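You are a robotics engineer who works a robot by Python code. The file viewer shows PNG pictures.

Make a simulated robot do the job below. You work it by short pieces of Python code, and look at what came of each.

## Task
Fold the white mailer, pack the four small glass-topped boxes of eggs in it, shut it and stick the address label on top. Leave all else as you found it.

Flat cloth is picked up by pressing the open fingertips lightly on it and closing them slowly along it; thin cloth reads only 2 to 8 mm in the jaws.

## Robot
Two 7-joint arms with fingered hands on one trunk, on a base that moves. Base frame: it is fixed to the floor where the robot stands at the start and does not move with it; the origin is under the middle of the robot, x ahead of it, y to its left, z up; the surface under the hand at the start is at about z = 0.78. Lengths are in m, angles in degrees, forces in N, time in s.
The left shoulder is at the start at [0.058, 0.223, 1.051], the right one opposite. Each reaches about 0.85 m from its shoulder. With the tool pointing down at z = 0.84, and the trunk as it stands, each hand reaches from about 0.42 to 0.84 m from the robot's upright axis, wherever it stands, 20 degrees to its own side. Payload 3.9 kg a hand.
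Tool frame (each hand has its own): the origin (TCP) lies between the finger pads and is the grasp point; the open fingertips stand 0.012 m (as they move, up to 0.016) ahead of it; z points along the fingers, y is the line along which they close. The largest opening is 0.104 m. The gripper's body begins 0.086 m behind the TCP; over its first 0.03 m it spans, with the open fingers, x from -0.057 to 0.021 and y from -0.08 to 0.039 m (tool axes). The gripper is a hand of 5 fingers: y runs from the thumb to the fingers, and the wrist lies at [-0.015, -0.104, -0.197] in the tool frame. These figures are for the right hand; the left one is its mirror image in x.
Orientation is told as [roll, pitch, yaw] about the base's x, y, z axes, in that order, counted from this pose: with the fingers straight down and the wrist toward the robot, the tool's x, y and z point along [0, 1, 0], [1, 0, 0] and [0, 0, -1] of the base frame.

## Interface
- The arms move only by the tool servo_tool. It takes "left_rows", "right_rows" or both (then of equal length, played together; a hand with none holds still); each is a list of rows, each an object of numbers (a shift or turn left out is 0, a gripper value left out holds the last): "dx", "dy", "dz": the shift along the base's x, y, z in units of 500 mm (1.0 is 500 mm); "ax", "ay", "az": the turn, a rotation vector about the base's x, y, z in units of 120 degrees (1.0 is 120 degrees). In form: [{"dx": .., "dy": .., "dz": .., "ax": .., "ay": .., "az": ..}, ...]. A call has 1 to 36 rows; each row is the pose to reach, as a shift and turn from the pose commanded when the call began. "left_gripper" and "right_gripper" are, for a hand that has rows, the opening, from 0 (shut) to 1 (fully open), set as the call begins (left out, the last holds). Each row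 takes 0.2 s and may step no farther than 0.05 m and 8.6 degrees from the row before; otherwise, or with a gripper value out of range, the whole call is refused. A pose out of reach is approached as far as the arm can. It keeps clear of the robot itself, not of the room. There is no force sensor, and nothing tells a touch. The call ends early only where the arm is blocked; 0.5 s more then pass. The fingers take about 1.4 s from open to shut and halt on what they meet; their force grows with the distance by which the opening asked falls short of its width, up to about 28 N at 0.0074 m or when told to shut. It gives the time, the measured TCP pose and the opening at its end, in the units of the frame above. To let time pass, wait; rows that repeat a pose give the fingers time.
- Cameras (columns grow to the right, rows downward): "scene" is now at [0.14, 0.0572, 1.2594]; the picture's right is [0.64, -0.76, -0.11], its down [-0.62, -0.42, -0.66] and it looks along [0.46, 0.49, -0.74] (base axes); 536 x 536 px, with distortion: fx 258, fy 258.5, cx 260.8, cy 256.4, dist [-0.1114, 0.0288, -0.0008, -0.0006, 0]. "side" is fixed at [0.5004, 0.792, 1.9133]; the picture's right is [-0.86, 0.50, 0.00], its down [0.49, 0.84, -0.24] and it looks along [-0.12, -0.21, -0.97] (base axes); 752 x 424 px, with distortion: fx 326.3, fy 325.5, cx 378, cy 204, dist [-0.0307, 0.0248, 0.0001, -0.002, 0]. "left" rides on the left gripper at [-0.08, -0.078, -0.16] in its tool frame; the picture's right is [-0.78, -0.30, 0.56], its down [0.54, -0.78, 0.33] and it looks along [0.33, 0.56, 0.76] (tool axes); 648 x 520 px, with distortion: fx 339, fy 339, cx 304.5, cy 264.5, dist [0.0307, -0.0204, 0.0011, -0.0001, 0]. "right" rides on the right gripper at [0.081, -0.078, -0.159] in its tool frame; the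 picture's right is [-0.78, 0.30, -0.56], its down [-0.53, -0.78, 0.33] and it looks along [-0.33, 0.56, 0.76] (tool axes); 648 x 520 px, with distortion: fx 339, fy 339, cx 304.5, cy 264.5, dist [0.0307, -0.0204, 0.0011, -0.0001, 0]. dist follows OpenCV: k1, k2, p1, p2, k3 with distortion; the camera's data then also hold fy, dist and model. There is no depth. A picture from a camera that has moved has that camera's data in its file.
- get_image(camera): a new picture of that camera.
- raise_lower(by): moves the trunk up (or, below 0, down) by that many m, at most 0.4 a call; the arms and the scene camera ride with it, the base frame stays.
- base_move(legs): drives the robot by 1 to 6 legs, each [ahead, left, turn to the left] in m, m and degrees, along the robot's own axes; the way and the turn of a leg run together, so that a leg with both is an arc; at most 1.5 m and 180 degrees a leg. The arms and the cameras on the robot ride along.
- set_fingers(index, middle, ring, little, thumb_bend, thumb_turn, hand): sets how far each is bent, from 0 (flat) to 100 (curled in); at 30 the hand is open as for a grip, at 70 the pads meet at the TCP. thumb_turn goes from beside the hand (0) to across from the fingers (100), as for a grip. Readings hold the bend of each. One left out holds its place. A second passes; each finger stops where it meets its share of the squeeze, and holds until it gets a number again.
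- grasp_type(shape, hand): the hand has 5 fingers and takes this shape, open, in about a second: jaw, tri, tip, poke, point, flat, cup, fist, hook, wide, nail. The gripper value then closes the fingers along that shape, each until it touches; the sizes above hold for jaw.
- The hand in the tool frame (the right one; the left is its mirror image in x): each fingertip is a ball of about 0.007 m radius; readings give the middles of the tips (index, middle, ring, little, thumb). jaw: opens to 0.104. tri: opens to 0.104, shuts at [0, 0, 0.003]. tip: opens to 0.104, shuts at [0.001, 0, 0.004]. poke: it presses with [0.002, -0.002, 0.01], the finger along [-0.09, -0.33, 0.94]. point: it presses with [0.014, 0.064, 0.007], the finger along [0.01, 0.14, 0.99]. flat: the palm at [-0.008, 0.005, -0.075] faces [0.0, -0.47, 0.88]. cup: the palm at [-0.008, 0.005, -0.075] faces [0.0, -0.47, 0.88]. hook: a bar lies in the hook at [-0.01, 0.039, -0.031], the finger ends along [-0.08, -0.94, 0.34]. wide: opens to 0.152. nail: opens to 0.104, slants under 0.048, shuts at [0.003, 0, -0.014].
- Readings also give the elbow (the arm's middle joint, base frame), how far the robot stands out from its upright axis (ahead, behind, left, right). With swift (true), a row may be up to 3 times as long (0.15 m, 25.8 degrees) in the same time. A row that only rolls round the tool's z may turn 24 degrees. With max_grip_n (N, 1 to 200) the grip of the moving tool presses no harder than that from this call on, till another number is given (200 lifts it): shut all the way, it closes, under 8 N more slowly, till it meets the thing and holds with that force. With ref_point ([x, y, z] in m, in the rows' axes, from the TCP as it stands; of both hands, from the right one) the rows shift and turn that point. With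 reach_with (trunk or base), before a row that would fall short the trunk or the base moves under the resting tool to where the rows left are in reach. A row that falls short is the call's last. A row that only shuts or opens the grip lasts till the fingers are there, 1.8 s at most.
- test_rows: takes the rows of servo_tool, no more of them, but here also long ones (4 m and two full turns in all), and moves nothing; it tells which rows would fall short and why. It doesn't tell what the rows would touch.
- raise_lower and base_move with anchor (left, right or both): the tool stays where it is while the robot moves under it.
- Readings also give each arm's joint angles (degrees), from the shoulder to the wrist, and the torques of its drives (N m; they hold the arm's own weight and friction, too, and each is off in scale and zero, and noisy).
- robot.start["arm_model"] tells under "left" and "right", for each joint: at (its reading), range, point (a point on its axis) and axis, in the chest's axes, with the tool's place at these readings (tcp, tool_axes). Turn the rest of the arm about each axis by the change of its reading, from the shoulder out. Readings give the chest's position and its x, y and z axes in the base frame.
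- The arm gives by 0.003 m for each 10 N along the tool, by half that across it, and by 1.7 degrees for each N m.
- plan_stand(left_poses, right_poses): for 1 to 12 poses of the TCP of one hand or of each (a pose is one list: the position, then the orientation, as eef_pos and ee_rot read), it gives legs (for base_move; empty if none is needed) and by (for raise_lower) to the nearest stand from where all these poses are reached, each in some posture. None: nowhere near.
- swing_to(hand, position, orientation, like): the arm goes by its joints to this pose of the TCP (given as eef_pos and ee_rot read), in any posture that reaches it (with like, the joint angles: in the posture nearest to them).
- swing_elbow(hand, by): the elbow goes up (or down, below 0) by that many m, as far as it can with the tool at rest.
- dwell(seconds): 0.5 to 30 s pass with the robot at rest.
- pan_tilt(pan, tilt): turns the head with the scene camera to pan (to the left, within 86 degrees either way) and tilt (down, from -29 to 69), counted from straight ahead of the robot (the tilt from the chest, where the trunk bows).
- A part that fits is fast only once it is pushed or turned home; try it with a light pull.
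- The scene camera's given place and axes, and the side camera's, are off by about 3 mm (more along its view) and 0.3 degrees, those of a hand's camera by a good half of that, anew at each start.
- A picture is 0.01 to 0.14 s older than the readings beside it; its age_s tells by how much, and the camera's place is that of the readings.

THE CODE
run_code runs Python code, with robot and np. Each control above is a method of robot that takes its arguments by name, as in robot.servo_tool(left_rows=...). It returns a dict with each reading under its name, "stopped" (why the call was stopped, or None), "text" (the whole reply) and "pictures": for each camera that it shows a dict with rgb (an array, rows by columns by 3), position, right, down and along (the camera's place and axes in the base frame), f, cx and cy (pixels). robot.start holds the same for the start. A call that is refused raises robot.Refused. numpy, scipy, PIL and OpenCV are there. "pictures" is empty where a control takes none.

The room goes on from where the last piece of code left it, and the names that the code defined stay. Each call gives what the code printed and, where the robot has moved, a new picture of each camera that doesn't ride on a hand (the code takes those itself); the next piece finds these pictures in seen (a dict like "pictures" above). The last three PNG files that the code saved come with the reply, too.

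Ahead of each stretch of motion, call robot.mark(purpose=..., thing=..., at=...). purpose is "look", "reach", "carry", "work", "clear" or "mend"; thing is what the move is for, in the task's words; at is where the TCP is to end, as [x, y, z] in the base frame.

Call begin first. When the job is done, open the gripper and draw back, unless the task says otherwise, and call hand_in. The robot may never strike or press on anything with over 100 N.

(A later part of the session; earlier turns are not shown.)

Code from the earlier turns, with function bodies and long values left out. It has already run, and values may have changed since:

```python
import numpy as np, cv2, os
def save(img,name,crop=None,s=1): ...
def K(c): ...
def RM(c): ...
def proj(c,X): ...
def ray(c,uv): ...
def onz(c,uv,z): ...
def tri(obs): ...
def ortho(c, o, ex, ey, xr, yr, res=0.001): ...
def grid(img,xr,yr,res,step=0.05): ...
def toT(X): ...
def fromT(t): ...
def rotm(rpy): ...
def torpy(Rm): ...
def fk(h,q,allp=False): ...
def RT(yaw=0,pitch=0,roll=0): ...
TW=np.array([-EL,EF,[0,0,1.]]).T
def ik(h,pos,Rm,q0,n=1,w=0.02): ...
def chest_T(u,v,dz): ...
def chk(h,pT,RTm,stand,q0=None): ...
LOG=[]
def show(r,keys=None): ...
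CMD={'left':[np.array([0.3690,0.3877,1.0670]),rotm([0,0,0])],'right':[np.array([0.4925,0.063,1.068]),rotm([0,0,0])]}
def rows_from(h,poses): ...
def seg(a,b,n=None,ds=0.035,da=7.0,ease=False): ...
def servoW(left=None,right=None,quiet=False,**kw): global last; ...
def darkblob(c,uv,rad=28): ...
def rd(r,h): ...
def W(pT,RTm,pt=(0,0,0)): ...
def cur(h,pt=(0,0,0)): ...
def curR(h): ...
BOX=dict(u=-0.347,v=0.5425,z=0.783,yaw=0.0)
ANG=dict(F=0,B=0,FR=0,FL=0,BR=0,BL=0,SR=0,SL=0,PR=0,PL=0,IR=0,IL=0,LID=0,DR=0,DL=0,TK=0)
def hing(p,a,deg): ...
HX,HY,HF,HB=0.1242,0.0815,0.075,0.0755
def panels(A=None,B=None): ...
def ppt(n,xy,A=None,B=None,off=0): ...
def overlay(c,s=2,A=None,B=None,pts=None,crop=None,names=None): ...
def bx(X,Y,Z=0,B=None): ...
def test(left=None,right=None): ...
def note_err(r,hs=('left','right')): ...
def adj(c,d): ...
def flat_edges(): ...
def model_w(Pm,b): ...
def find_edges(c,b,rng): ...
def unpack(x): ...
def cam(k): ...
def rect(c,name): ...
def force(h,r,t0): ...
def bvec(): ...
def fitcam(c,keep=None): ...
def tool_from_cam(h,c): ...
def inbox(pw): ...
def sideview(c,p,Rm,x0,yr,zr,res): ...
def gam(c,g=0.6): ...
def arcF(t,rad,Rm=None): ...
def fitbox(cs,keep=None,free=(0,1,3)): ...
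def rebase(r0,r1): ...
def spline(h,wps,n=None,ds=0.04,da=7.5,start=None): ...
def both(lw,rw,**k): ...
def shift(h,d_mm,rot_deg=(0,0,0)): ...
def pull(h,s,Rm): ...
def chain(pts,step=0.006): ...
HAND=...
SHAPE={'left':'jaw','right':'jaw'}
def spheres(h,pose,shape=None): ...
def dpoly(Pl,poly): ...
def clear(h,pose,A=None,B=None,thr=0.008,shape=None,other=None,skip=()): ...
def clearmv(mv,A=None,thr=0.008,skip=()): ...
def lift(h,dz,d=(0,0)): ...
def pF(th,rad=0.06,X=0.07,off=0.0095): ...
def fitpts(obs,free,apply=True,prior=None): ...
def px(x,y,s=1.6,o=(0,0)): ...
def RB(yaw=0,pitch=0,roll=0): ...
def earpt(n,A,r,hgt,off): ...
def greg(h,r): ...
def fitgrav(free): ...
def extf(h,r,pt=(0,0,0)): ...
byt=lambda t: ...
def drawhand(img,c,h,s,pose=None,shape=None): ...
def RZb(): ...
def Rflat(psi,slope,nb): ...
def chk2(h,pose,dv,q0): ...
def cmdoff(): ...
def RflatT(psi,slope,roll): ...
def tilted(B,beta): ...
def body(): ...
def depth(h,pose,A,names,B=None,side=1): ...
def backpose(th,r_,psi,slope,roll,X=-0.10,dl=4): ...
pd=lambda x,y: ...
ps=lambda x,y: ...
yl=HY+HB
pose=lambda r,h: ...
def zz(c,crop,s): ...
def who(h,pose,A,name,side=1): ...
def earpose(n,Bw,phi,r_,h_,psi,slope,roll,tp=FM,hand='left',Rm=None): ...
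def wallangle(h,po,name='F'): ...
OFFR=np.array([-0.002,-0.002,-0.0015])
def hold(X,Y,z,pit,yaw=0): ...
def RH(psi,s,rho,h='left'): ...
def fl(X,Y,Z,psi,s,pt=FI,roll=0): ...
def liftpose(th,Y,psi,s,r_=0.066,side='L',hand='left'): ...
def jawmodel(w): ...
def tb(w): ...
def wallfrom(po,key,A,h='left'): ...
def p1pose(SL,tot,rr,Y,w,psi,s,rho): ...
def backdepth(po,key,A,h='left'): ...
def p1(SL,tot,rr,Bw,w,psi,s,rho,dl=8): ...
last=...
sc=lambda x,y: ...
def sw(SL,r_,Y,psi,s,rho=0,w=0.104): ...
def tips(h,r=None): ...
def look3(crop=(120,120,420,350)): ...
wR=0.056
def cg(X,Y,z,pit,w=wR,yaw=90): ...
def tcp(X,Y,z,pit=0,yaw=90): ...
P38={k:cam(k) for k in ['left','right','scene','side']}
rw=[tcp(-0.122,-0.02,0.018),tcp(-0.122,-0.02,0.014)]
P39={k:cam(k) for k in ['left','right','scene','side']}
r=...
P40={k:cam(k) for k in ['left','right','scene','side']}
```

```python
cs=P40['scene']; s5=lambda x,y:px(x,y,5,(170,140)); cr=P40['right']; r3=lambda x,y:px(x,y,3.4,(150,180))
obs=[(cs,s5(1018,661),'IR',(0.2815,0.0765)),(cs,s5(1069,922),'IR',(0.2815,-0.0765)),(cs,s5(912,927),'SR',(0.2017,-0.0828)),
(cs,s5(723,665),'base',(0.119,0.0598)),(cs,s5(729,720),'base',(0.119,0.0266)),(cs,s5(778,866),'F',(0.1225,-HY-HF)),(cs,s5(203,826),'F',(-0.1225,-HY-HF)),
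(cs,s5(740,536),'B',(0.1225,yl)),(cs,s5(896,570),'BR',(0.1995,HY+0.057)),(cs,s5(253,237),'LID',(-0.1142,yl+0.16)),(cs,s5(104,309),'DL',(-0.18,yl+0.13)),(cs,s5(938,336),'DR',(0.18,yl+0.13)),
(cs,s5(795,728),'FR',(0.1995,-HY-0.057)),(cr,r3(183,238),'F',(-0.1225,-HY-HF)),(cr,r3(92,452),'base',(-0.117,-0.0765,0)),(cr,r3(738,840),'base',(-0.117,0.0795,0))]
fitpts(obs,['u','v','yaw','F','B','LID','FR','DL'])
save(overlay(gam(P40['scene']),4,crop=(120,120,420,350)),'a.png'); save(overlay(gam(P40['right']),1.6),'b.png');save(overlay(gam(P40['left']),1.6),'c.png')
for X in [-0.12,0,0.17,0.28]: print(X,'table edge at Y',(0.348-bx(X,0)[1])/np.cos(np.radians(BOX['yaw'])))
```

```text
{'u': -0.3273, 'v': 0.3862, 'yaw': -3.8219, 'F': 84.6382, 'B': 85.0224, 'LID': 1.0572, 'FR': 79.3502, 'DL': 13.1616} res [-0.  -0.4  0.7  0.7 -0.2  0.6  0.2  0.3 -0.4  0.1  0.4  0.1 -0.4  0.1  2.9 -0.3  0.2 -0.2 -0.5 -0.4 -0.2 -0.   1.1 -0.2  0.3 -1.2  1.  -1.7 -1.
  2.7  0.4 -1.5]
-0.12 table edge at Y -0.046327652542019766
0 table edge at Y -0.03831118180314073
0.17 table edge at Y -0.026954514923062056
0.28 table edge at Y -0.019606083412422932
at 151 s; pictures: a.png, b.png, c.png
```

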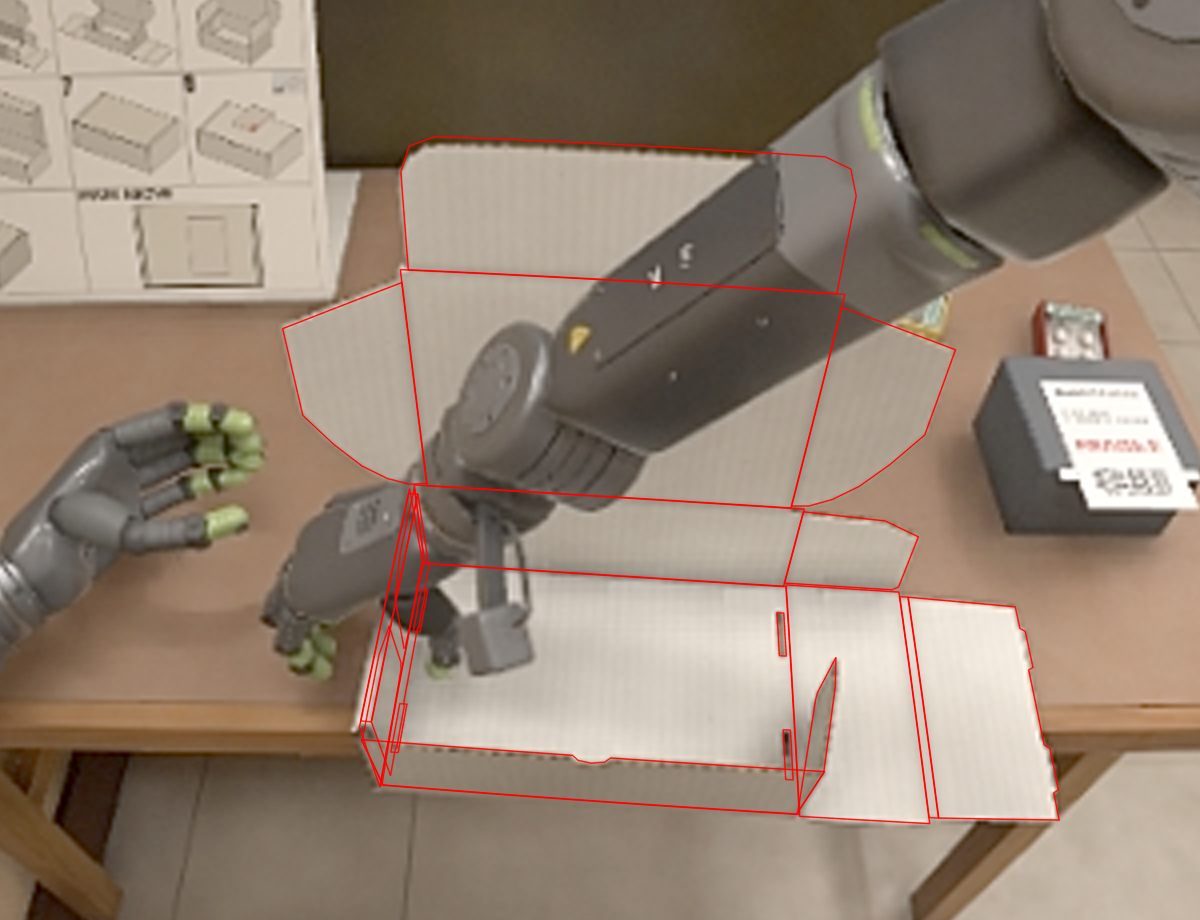

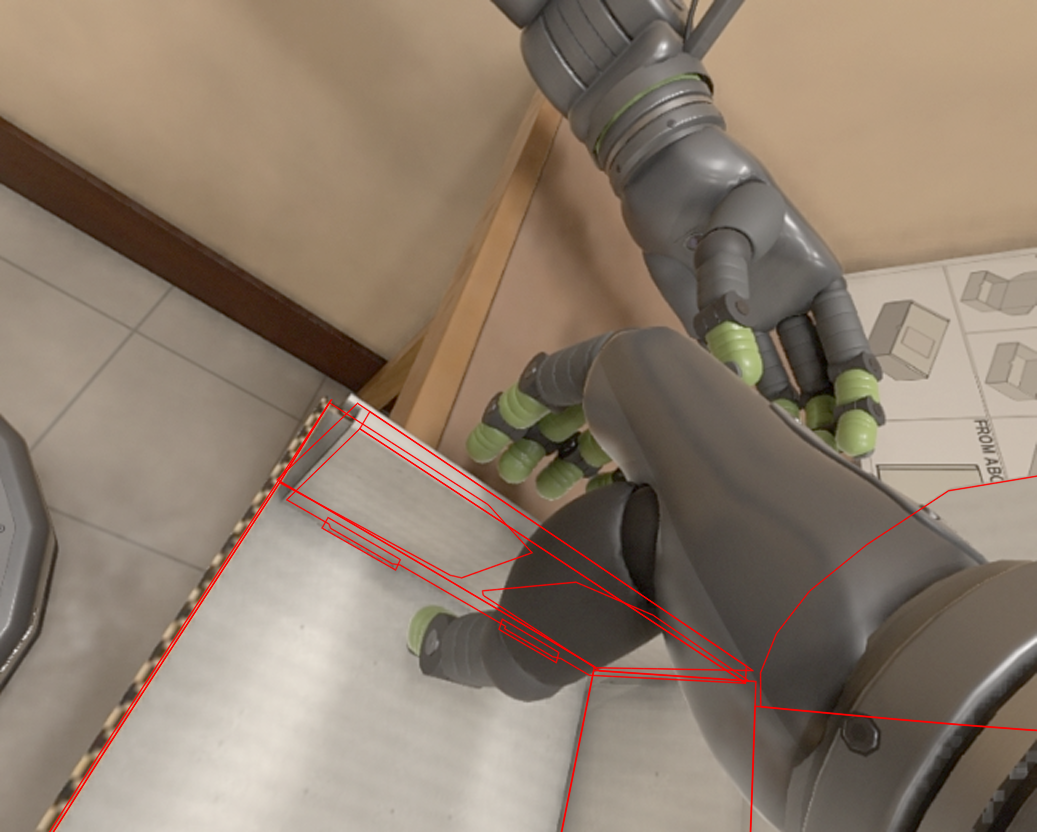

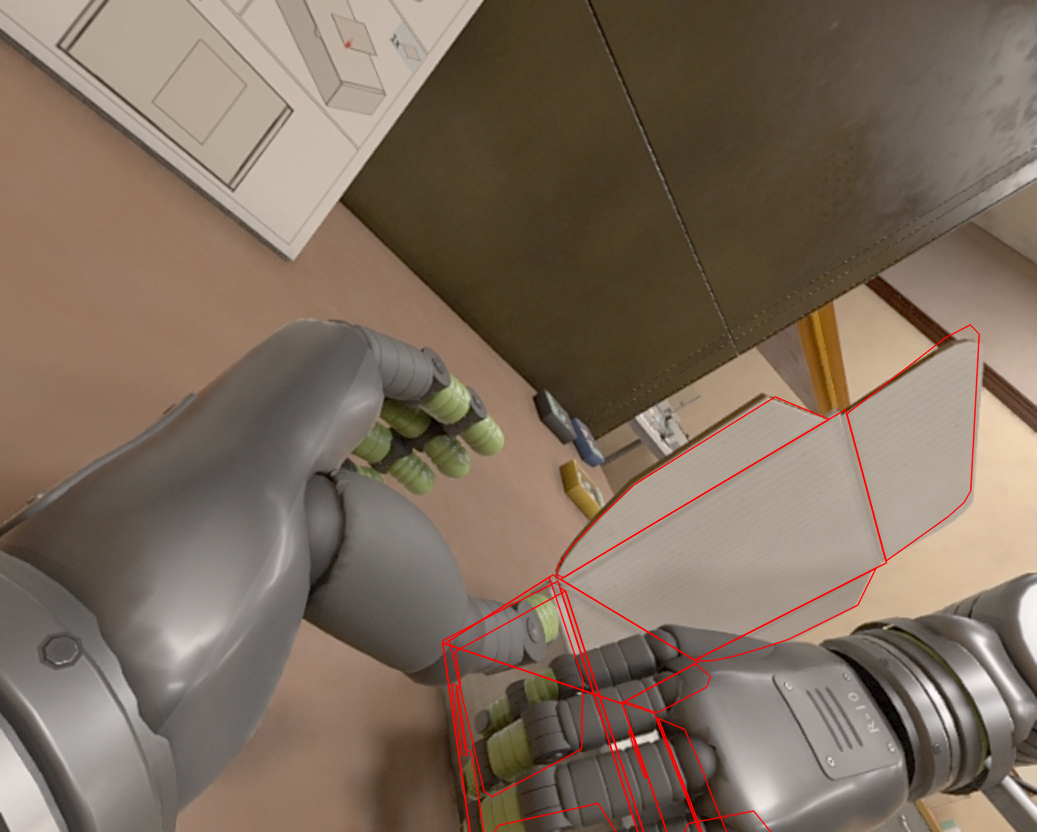

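```python
from scipy.optimize import brentq
def jawmodel(w):
    "jaw at opening w (m): fingers bow outward as the tips come in"
    if w>=0.1: return 'jaw'
    d=(0.104-w)/2; M={}
    for n,S in HAND['jaw'].items():
        S=S.copy()
        if n in('index','middle','ring','little','thumb'):
            sg=-1 if n=='thumb' else 1
            L=np.linalg.norm(np.diff(S[:,1:3],axis=0),axis=1); t=np.r_[0,np.cumsum(L)]/L.sum(); L=L.sum()
            a=S[0,1:3].copy(); b=S[-1,1:3]; a[0]-=sg*d*(0.85 if n=='little' else 1); a[1]+=(0.008*min(1,d/0.024) if n=='little' else 0.0007)
            c=np.linalg.norm(a-b); L=max(L*(0.995 if n=='thumb' else 1),c*1.0005); th=brentq(lambda x:np.sin(x)/x-c/L,1e-4,3); Rr=L/(2*th)
            e=(b-a)/c; nn=np.array([-e[1],e[0]]); nn*=np.sign(nn[0])*sg
            ang=-th+2*th*t; S[:,1:3]=(a+b)/2+np.outer(Rr*np.sin(ang),e)+np.outer(Rr*(np.cos(ang)-np.cos(th)),nn)
        M[n]=S
    key='jaw%03d'%round(w*1000); HAND[key]=M; return key
kR=jawmodel(wR); SHAPE['right']=kR; SHAPE['left']=jawmodel(0.055)
c=gam(P40['left']); save(drawhand(cv2.resize(c['rgb'],None,fx=1.6,fy=1.6),c,'right',1.6,pose(last,'right')),'a.png')
ITL=np.array([-0.006,0.059,0.003])
def holdL(X,Y,z,pit,yaw): return W(bx(X,Y,z),RB(yaw,pit,0),ITL)
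HL=holdL(-0.005,0.025,0.0005,-7,-40)
print(clear('left',holdL(-0.005,0.025,0.009,-5,-40),shape='jaw',thr=0.02), np.round(chk2('left',HL,0,last['left_joint angles'])[0]))
def brpose(phi,r_,h_,psi,s):
    A=dict(ANG,BR=phi); Rm=RH(psi,s,0,'right'); p=earpt('BR',A,r_,h_,0.0103); nin=panels(A)['BR'][0][:3,2]
    S=spheres('right',W(p,Rm,tb(wR)))['thumb']; T,poly=panels(A)['BR']; Pl=(S[:,:3]-T[:3,3])@T[:3,:3]; Pz=Pl.copy();Pz[:,2]=-0.001
    e=dpoly(Pz,poly)+0.001; k=e<S[:,3]
    d=(Pl[k,2]+0.0022+np.sqrt(S[k,3]**2-e[k]**2)).max() if k.any() else 0
    return W(p-nin*d-OFFR,Rm,tb(wR)),A,d
q=np.array([30,30,-30,90,110,-50,0.]); q=chk2('right',brpose(0,0.06,0.055,72,20)[0],0,q*np.array([1,1,1,1,1,1,1]))[0]
for st in [(-10,0.062,0.054,80,20),(15,0.06,0.054,80,20),(45,0.056,0.054,82,18),(75,0.052,0.054,85,16),(100,0.05,0.054,88,15),(130,0.052,0.054,90,14),(160,0.054,0.054,90,14)]:
    po,A,d=brpose(*st); q,ep,er,el=chk2('right',po,0,q); act=(po[0]+TW@OFFR,po[1])
    print(st[0],round(d,4),np.round(inbox(act[0]+act[1]@tb(wR)),3),np.round(q),ep,el,clear('right',act,A,thr=0.01))
```

```text
{'thumb-base': 12, 'thumb-F': 14, 'index-base': 2, 'index-table': 4, 'middle-base': 1, 'middle-table': 3, 'ring-base': 5, 'ring-table': 7} [ 59.  32. -79. 111.  44. -67.  34.]
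-10 0.0157 [0.179 0.122 0.051] [ 16.  26.  -2.  83.  85. -44.  15.] 0.0 [0.02 0.08 0.87] {'palm-printer': -14, 'palm-label': 5, 'wrist-label': -7, 'thumb-BR': 0, 'middle-printer': 7, 'ring-printer': 0, 'little-printer': -8}
15 0.0069 [0.185 0.087 0.054] [  9.  28.   1.  91.  85. -43.  17.] 0.0 [0.03 0.05 0.87] {'palm-printer': -4, 'palm-label': 10, 'thumb-BR': 0, 'middle-printer': 3, 'ring-printer': -4, 'little-printer': -2}
45 0.0 [0.169 0.054 0.057] [  3.  27.   2.  97.  87. -43.  17.] 0.0 [0.03 0.02 0.87] {'thumb-BR': 0}
75 0.0001 [0.146 0.039 0.058] [  3.  26.  -0.  98.  89. -43.  15.] 0.0 [0.02 0.02 0.86] {'thumb-BR': 0}
100 0.0001 [0.124 0.035 0.058] [  4.  25.  -3.  97.  90. -44.  14.] 0.0 [0.02 0.03 0.86] {'thumb-BR': 0, 'index-B': 10}
130 0.0001 [0.097 0.04  0.058] [  7.  24.  -7.  96.  90. -42.  14.] 0.0 [0.01 0.04 0.86] {'thumb-BR': 0}
160 -0.0 [0.075 0.058 0.056] [ 11.  24. -12.  92.  89. -39.  15.] 0.0 [0.   0.06 0.86] {'palm-DR': 3, 'thumb-BR': 0}
at 151 s; pictures: a.png
```

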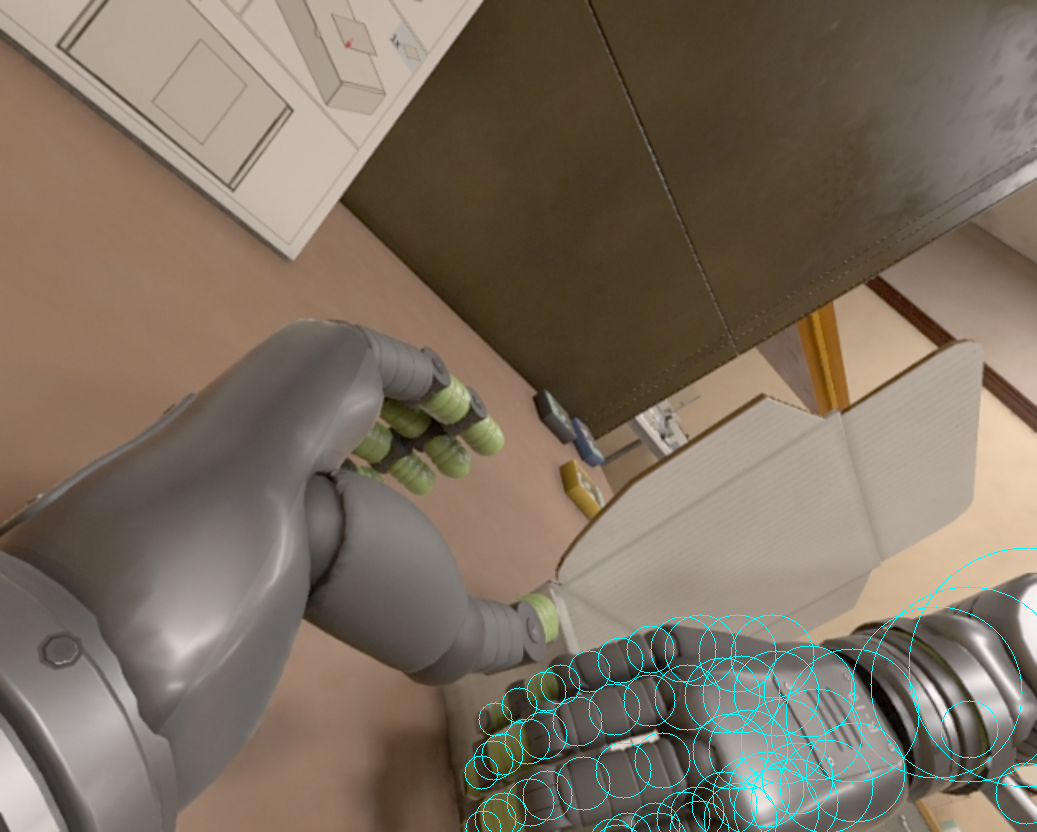

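```python
BRs=[(-9,0.046,0.046,88,40),(15,0.048,0.046,88,38),(45,0.052,0.048,88,30),(75,0.052,0.052,88,22),(100,0.05,0.053,88,16),(130,0.052,0.053,89,13),(162,0.054,0.052,89,13)]
for st in BRs:
    po,A,d=brpose(*st); q,ep,er,el=chk2('right',po,0,q); act=(po[0]+TW@OFFR,po[1])
    print(st[0],round(d,4),np.round(inbox(act[0]+act[1]@tb(wR)),3),np.round(q),ep,el,clear('right',act,A,thr=0.022,other=HL,skip=('BR',)))
```

```text
-9 0.0163 [0.164 0.119 0.043] [ 26.  39. -22.  88.  72. -43.  29.] 0.0 [0.07 0.12 0.92] {'palm-printer': -3, 'palm-label': 22, 'wrist-label': 20, 'ring-table': 18, 'little-table': 14, 'little-printer': 13}
15 0.0064 [0.173 0.089 0.046] [ 19.  41. -19.  94.  75. -42.  29.] 0.0 [0.09 0.09 0.92] {'palm-printer': 1, 'palm-label': 14, 'ring-table': 20, 'ring-printer': 19, 'little-table': 15, 'little-printer': 5}
45 0.0 [0.167 0.056 0.05 ] [  9.  36.  -8.  98.  80. -44.  23.] 0.0 [0.07 0.05 0.89] {'palm-printer': 22, 'little-table': 15}
75 0.0001 [0.146 0.039 0.056] [  5.  30.  -4.  99.  85. -44.  19.] 0.0 [0.04 0.03 0.87] {'little-table': 16}
100 0.0001 [0.124 0.035 0.057] [  4.  26.  -4.  98.  89. -43.  15.] 0.0 [0.02 0.03 0.86] {'index-B': 10, 'index-LID': 15, 'index-DR': 15, 'middle-B': 12, 'ring-B': 17, 'little-table': 15}
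130 0.0001 [0.097 0.04  0.057] [  6.  24.  -7.  96.  91. -41.  13.] 0.0 [0.01 0.04 0.86] {'palm-SR': 20, 'palm-PR': 20, 'palm-IR': 21, 'palm-DR': 19, 'palm-table': 22, 'index-B': 14, 'index-LID': 17, 'index-DR': 19, 'middle-B': 16, 'ring-B': 18, 'little-B': 19, 'little-table': 13}
162 -0.0 [0.074 0.06  0.054] [ 11.  23. -12.  92.  90. -38.  14.] 0.0 [0.   0.06 0.86] {'palm-SR': 19, 'palm-DR': 6, 'palm-table': 19, 'thumb-B': 18, 'thumb-DR': 21, 'little-table': 10}
at 151 s; pictures: none, as the robot has not moved
```

```python
BRs=[(-12,0.064,0.040,90,70),(15,0.064,0.042,90,62),(45,0.060,0.046,90,48),(75,0.054,0.050,89,32),(100,0.05,0.053,88,20),(130,0.052,0.053,89,14),(162,0.054,0.052,89,13)]
for st in BRs:
    po,A,d=brpose(*st); q,ep,er,el=chk2('right',po,0,q); act=(po[0]+TW@OFFR,po[1])
    print(st[0],round(d,4),np.round(inbox(act[0]+act[1]@tb(wR)),3),np.round(q),ep,el,clear('right',act,A,thr=0.03 if st[0]<60 else 0.01,other=HL,skip=('BR','table')))
```

```text
-12 0.0132 [0.18  0.121 0.037] [ 38.  41. -37.  94.  44. -60.  43.] 0.0 [0.08 0.16 0.96] {'palm-DR': 27, 'palm-printer': 26, 'cam-LID': 25, 'cam-TK': 29, 'cam-DR': 8, 'little-printer': 26}
15 0.0075 [0.189 0.086 0.042] [ 38.  54. -46. 101.  54. -46.  52.] 0.0 [0.13 0.13 1.  ] {'palm-printer': 11, 'ring-printer': 29, 'little-printer': 12}
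45 -0.0 [0.172 0.05  0.049] [ 26.  57. -38. 105.  63. -35.  50.] 0.0 [0.14 0.09 0.99] {'palm-printer': 25, 'little-printer': 28}
75 0.0001 [0.146 0.037 0.054] [ 13.  50. -26. 104.  80. -29.  35.] 0.0 [0.12 0.06 0.95] {}
100 0.0001 [0.124 0.035 0.057] [  6.  35. -12. 100.  89. -35.  21.] 0.0 [0.06 0.03 0.89] {'index-B': 10}
130 0.0001 [0.097 0.04  0.057] [  7.  24.  -7.  96.  90. -41.  15.] 0.0 [0.01 0.04 0.86] {}
162 -0.0 [0.074 0.06  0.054] [ 11.  23. -12.  92.  90. -38.  14.] 0.0 [0.   0.06 0.86] {'palm-DR': 6}
at 151 s; pictures: none, as the robot has not moved
```

```python
BRs=[(-13,0.064,0.042,90,70),(15,0.064,0.042,90,70),(45,0.060,0.046,90,57),(75,0.054,0.050,89,41),(100,0.05,0.053,88,27),(130,0.052,0.053,89,17),(162,0.054,0.052,89,13)]
BRp=[brpose(*s)[0] for s in BRs]
act=lambda p:(p[0]+TW@OFFR,p[1])
r_up=(CMD['right'][0]+np.array([0,0,0.068]),CMD['right'][1])
rv=[r_up,W(bx(-0.02,-0.025,0.125),RB(62,2,2)),W(bx(0.13,-0.015,0.125),RB(25,2,12)),W(bx(0.203,0.06,0.108)-OFFR,RH(90,71,0,'right')),W(bx(0.197,0.122,0.092)-OFFR,RH(90,70,0,'right'),tb(wR)),BRp[0]]
rw=spline('right',rv,da=8)
lv=[W(bx(-0.225,0.02,0.125),RH(-82,22,8)),W(bx(-0.15,-0.02,0.145),RB(-25,12,-28)),W(bx(-0.055,-0.02,0.105),RB(-38,-5,-3)),holdL(-0.005,0.025,0.035,-6,-40),holdL(-0.005,0.025,0.012,-6,-40)]
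lw=[CMD['left']]*2+spline('left',lv,da=8)+[HL]
print(len(lw),len(rw)); n=max(len(lw),len(rw)); rw=spline('right',rv,n,da=8); lw=[CMD['left']]*(n-len(lw))+lw
SHAPE['left']='jaw'
for i,(a,b) in enumerate(zip(lw,rw)):
    print(i,np.round(inbox(a[0]),3),clear('left',a,thr=0.012),np.round(inbox(b[0]),3),clear('right',act(b),thr=0.012,other=a))
t=robot.test_rows(left_rows=rows_from('left',lw),right_rows=rows_from('right',rw+[]));print(t['text'][:300])
t=robot.test_rows(right_rows=rows_from('right',rw[::2]+spline('right',BRp[1:],start=BRp[0])));print(t['text'][:300])
```

```text
18 18
0 [-0.225  0.064  0.104] {} [-0.129 -0.021  0.089] {'ring-other thumb': 16}
1 [-0.225  0.064  0.104] {} [-0.128 -0.021  0.111] {}
2 [-0.228  0.048  0.112] {} [-0.111 -0.022  0.118] {}
3 [-0.228  0.032  0.118] {} [-0.078 -0.024  0.122] {}
4 [-0.226  0.021  0.124] {} [-0.042 -0.025  0.125] {}
5 [-0.22   0.014  0.129] {} [-0.01  -0.025  0.125] {}
6 [-0.21   0.007  0.134] {} [ 0.022 -0.026  0.125] {}
7 [-0.197 -0.     0.138] {} [ 0.055 -0.026  0.125] {}
8 [-0.181 -0.008  0.142] {} [ 0.086 -0.025  0.125] {}
9 [-0.165 -0.015  0.144] {} [ 0.115 -0.02   0.125] {}
10 [-0.148 -0.021  0.145] {} [ 0.139 -0.01   0.125] {}
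11 [-0.123 -0.024  0.141] {} [0.165 0.008 0.121] {}
12 [-0.094 -0.024  0.132] {} [0.189 0.034 0.115] {'index-DR': 10}
13 [-0.068 -0.022  0.119] {} [0.205 0.063 0.109] {}
14 [-0.054 -0.02   0.103] {} [0.209 0.107 0.105] {}
15 [-0.048 -0.016  0.063] {} [0.205 0.15  0.1  ] {}
16 [-0.047 -0.016  0.021] {'index-base': 5, 'index-table': 7, 'middle-base': 4, 'middle-table': 6, 'ring-base': 8, 'ring-table': 10} [0.194 0.161 0.086] {}
17 [-0.047 -0.016  0.011] {'thumb-base': 8, 'index-base': -7, 'index-table': -4, 'middle-base': -7, 'middle-table': -5, 'ring-base': -4, 'ring-table': -1} [0.182 0.159 0.043] {'cam-DR': 8}
every row is in reach
left fingertips at the last pose, as now bent (base frame): [[0.239, 0.469, 0.784], [0.245, 0.484, 0.784], [0.251, 0.499, 0.787], [0.262, 0.512, 0.799], [0.178, 0.5, 0.793]]
right fingertips at the last pose, as now bent (base frame): [[0.475, 0.34, 0.821], [0.48, 0.324, 0.815]
every row is in reach
right fingertips at the last pose, as now bent (base frame): [[0.385, 0.417, 0.841], [0.386, 0.413, 0.825], [0.389, 0.406, 0.81], [0.396, 0.392, 0.797], [0.318, 0.394, 0.836]]
at 151 s; pictures: scene, side
```

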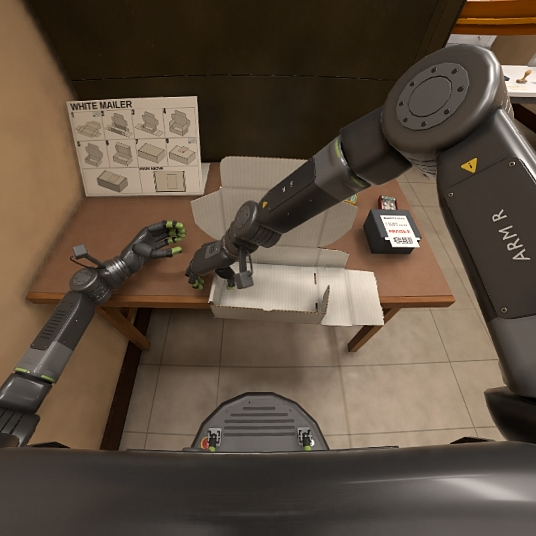

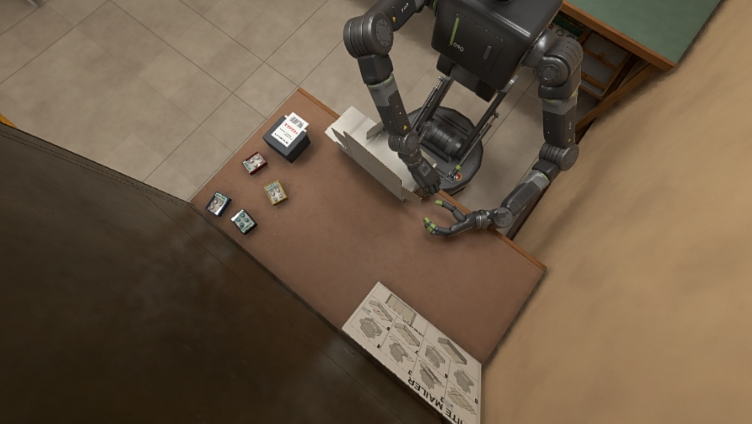

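```python
lw2=lw[:16]+[holdL(-0.005,0.025,0.024,-6,-40),lw[16],HL]; rw2=rw[:17]+seg(rw[16],rw[17],2)
robot.mark(purpose='reach',thing='white mailer: back-right ear (left hand holds the base)',at=[float(x) for x in rw2[-1][0]])
r=servoW(left=lw2,right=rw2,left_gripper=1.0)
print(extf('left',r,ITL),extf('right',r)); print(tips('left')); print(tips('right')); print(toT(np.array(r['right_elbow'])))
P41=look3((150,120,450,350))
```

```text
left err [3.6855 1.7824 6.0321] rot [ 1.3577 -0.7515 -0.0216] w 0.0925 q [50.7, 30.0, -69.3, 111.2, 40.6, -71.3, 28.0]
right err [-0.1528 -2.6329  0.1903] rot [ 0.0867 -0.2061  0.1217] w 0.0556 q [93.4, 50.2, -119.2, 94.8, 50.5, -27.9, 84.5]
[-1.7 -0.4 13.4] [-1.3  5.1 -4.4]
{'index': [-0.001, 0.027, 0.0083], 'middle': [-0.0153, 0.0363, 0.0079], 'ring': [-0.0255, 0.05, 0.0107], 'little': [-0.0389, 0.0567, 0.0292], 'thumb': [-0.0816, -0.0586, 0.0213]}
{'index': [0.1753, 0.192, 0.041], 'middle': [0.1911, 0.1918, 0.0354], 'ring': [0.2082, 0.1922, 0.0338], 'little': [0.2265, 0.1958, 0.0391], 'thumb': [0.1816, 0.1205, 0.04]}
[0.1157 0.2217 1.1521]
at 156 s; pictures: scene, side, a.png, b.png, c.png
```

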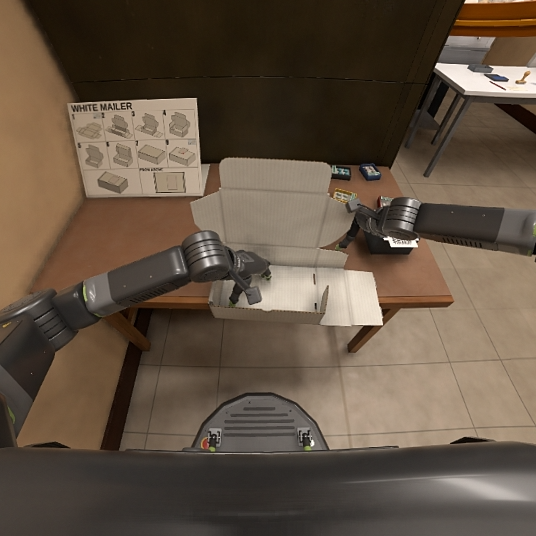

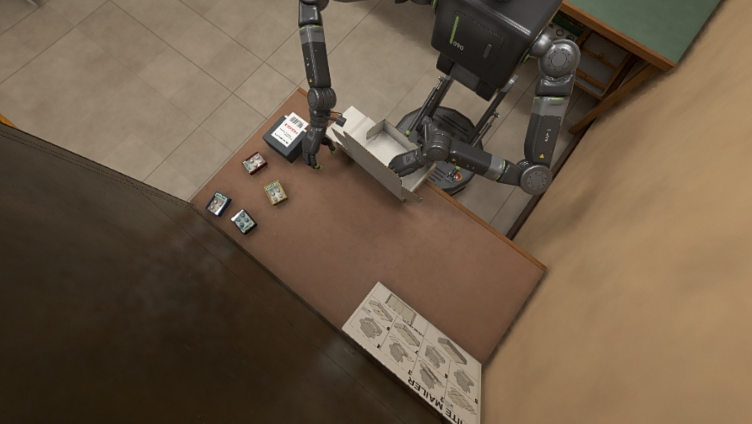

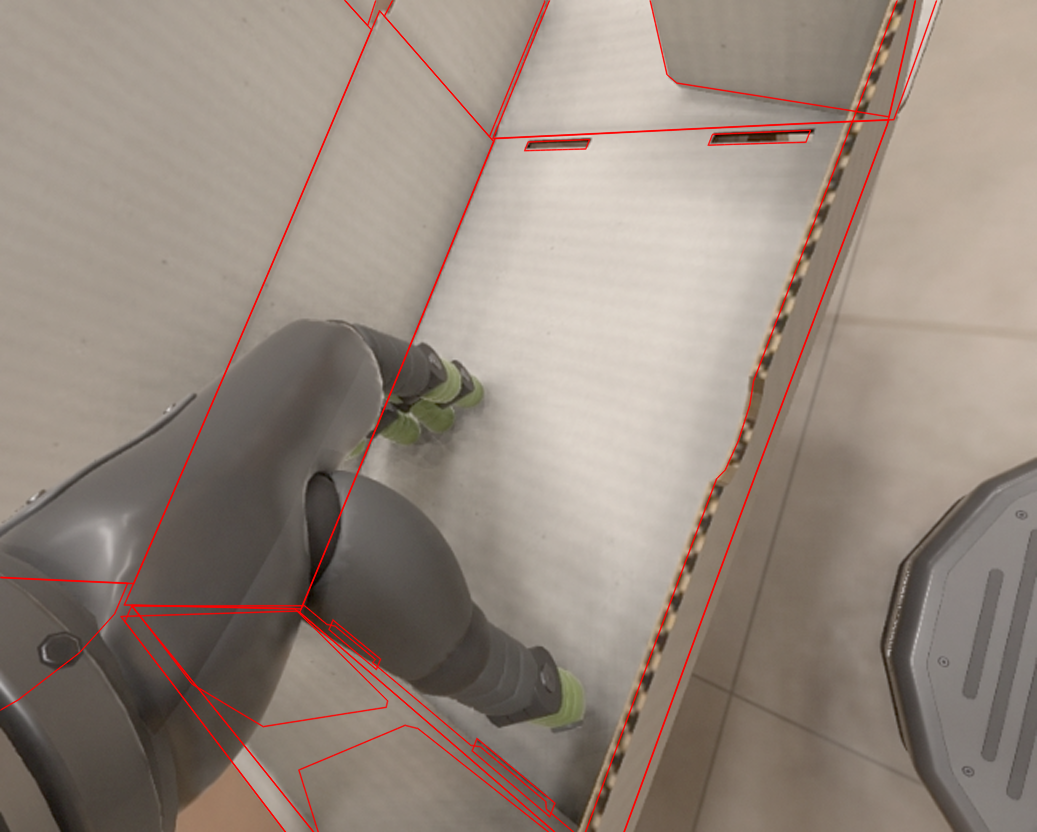

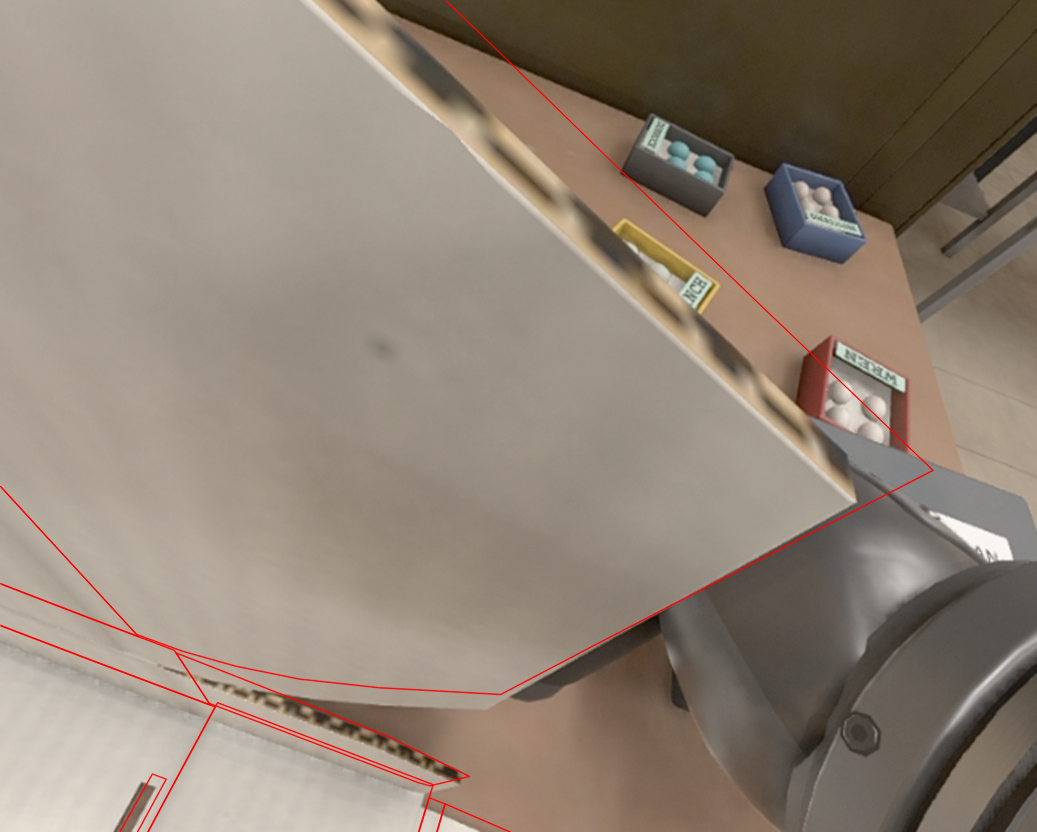

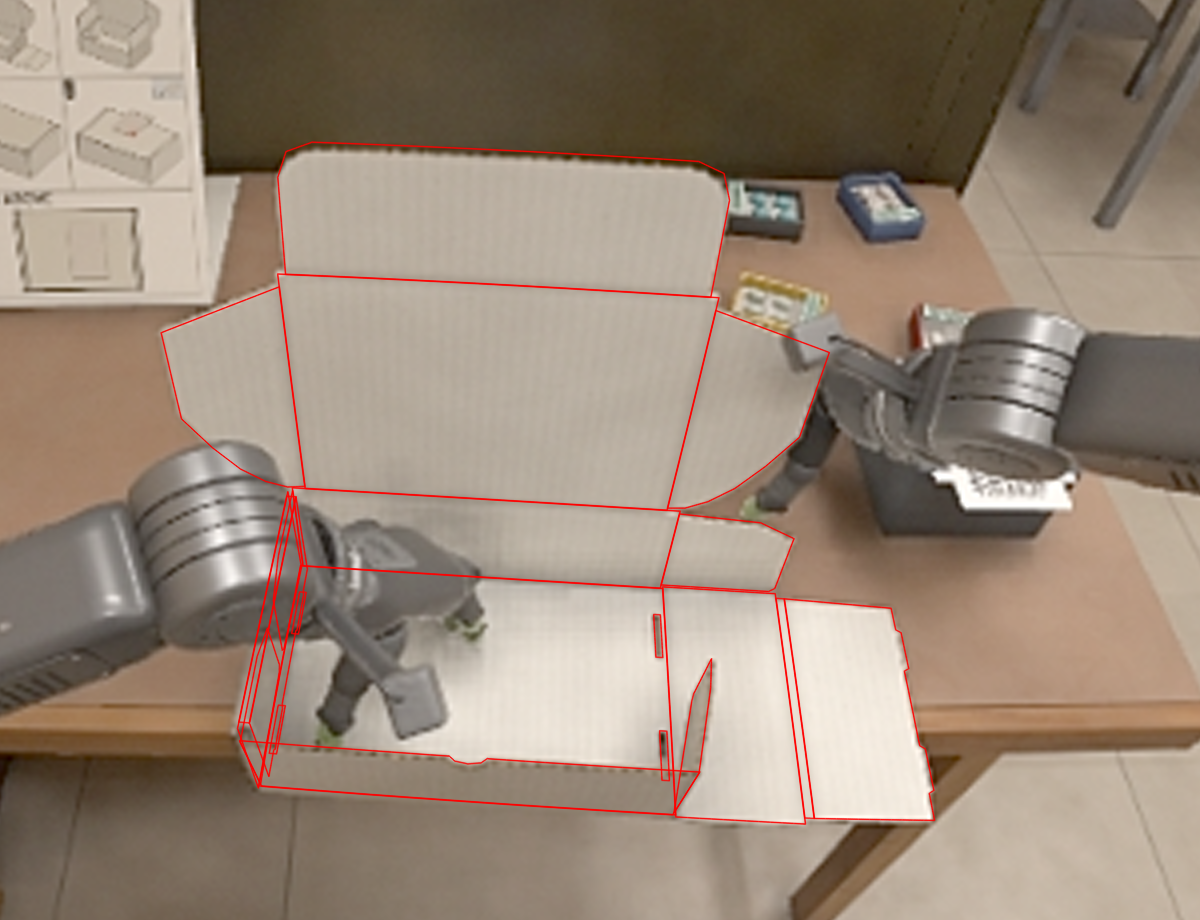

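```python
rw=spline('right',BRp[1:],12,da=8)
for i,b in enumerate(rw): print(i,np.round(inbox(act(b)[0]+b[1]@tb(wR)),3),clear('right',act(b),thr=0.014,other=CMD['left'],skip=('BR','table')))
robot.mark(purpose='work',thing='white mailer: fold the back-right ear in',at=[float(x) for x in rw[-1][0]])
r=servoW(right=rw)
print(extf('left',r,ITL),extf('right',r),r['right_bend']); print(tips('right')); print(toT(np.array(r['right_elbow'])))
ANG['BR']=160
P42=look3((150,120,450,350))
```

```text
0 [0.19  0.093 0.041] {}
1 [0.184 0.074 0.044] {}
2 [0.177 0.058 0.047] {}
3 [0.17  0.048 0.05 ] {}
4 [0.161 0.042 0.052] {}
5 [0.152 0.038 0.053] {}
6 [0.143 0.036 0.055] {}
7 [0.135 0.035 0.056] {'index-B': 12}
8 [0.125 0.035 0.057] {'index-B': 10, 'middle-B': 13}
9 [0.112 0.036 0.057] {'index-B': 11, 'middle-B': 12}
10 [0.095 0.04  0.057] {'palm-DR': 13}
11 [0.074 0.06  0.054] {'palm-DR': 6}
right err [-0.6819 -2.956  -1.4614] rot [-0.1081 -0.0912 -0.078 ] w 0.0561 q [38.0, 50.3, -67.1, 91.6, 21.8, 11.3, 114.3]
[-5.1 -3.2 15.4] [ 2.6 -3.   0. ] [49.0, 48.0, 49.0, 48.0, 50.0, 99.0]
{'index': [0.074, 0.1297, 0.0597], 'middle': [0.0779, 0.1293, 0.0433], 'ring': [0.0859, 0.1296, 0.0281], 'little': [0.1004, 0.1328, 0.0156], 'thumb': [0.0756, 0.0574, 0.0556]}
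[0.1121 0.1361 0.9808]
at 161 s; pictures: scene, side, a.png, b.png, c.png
```

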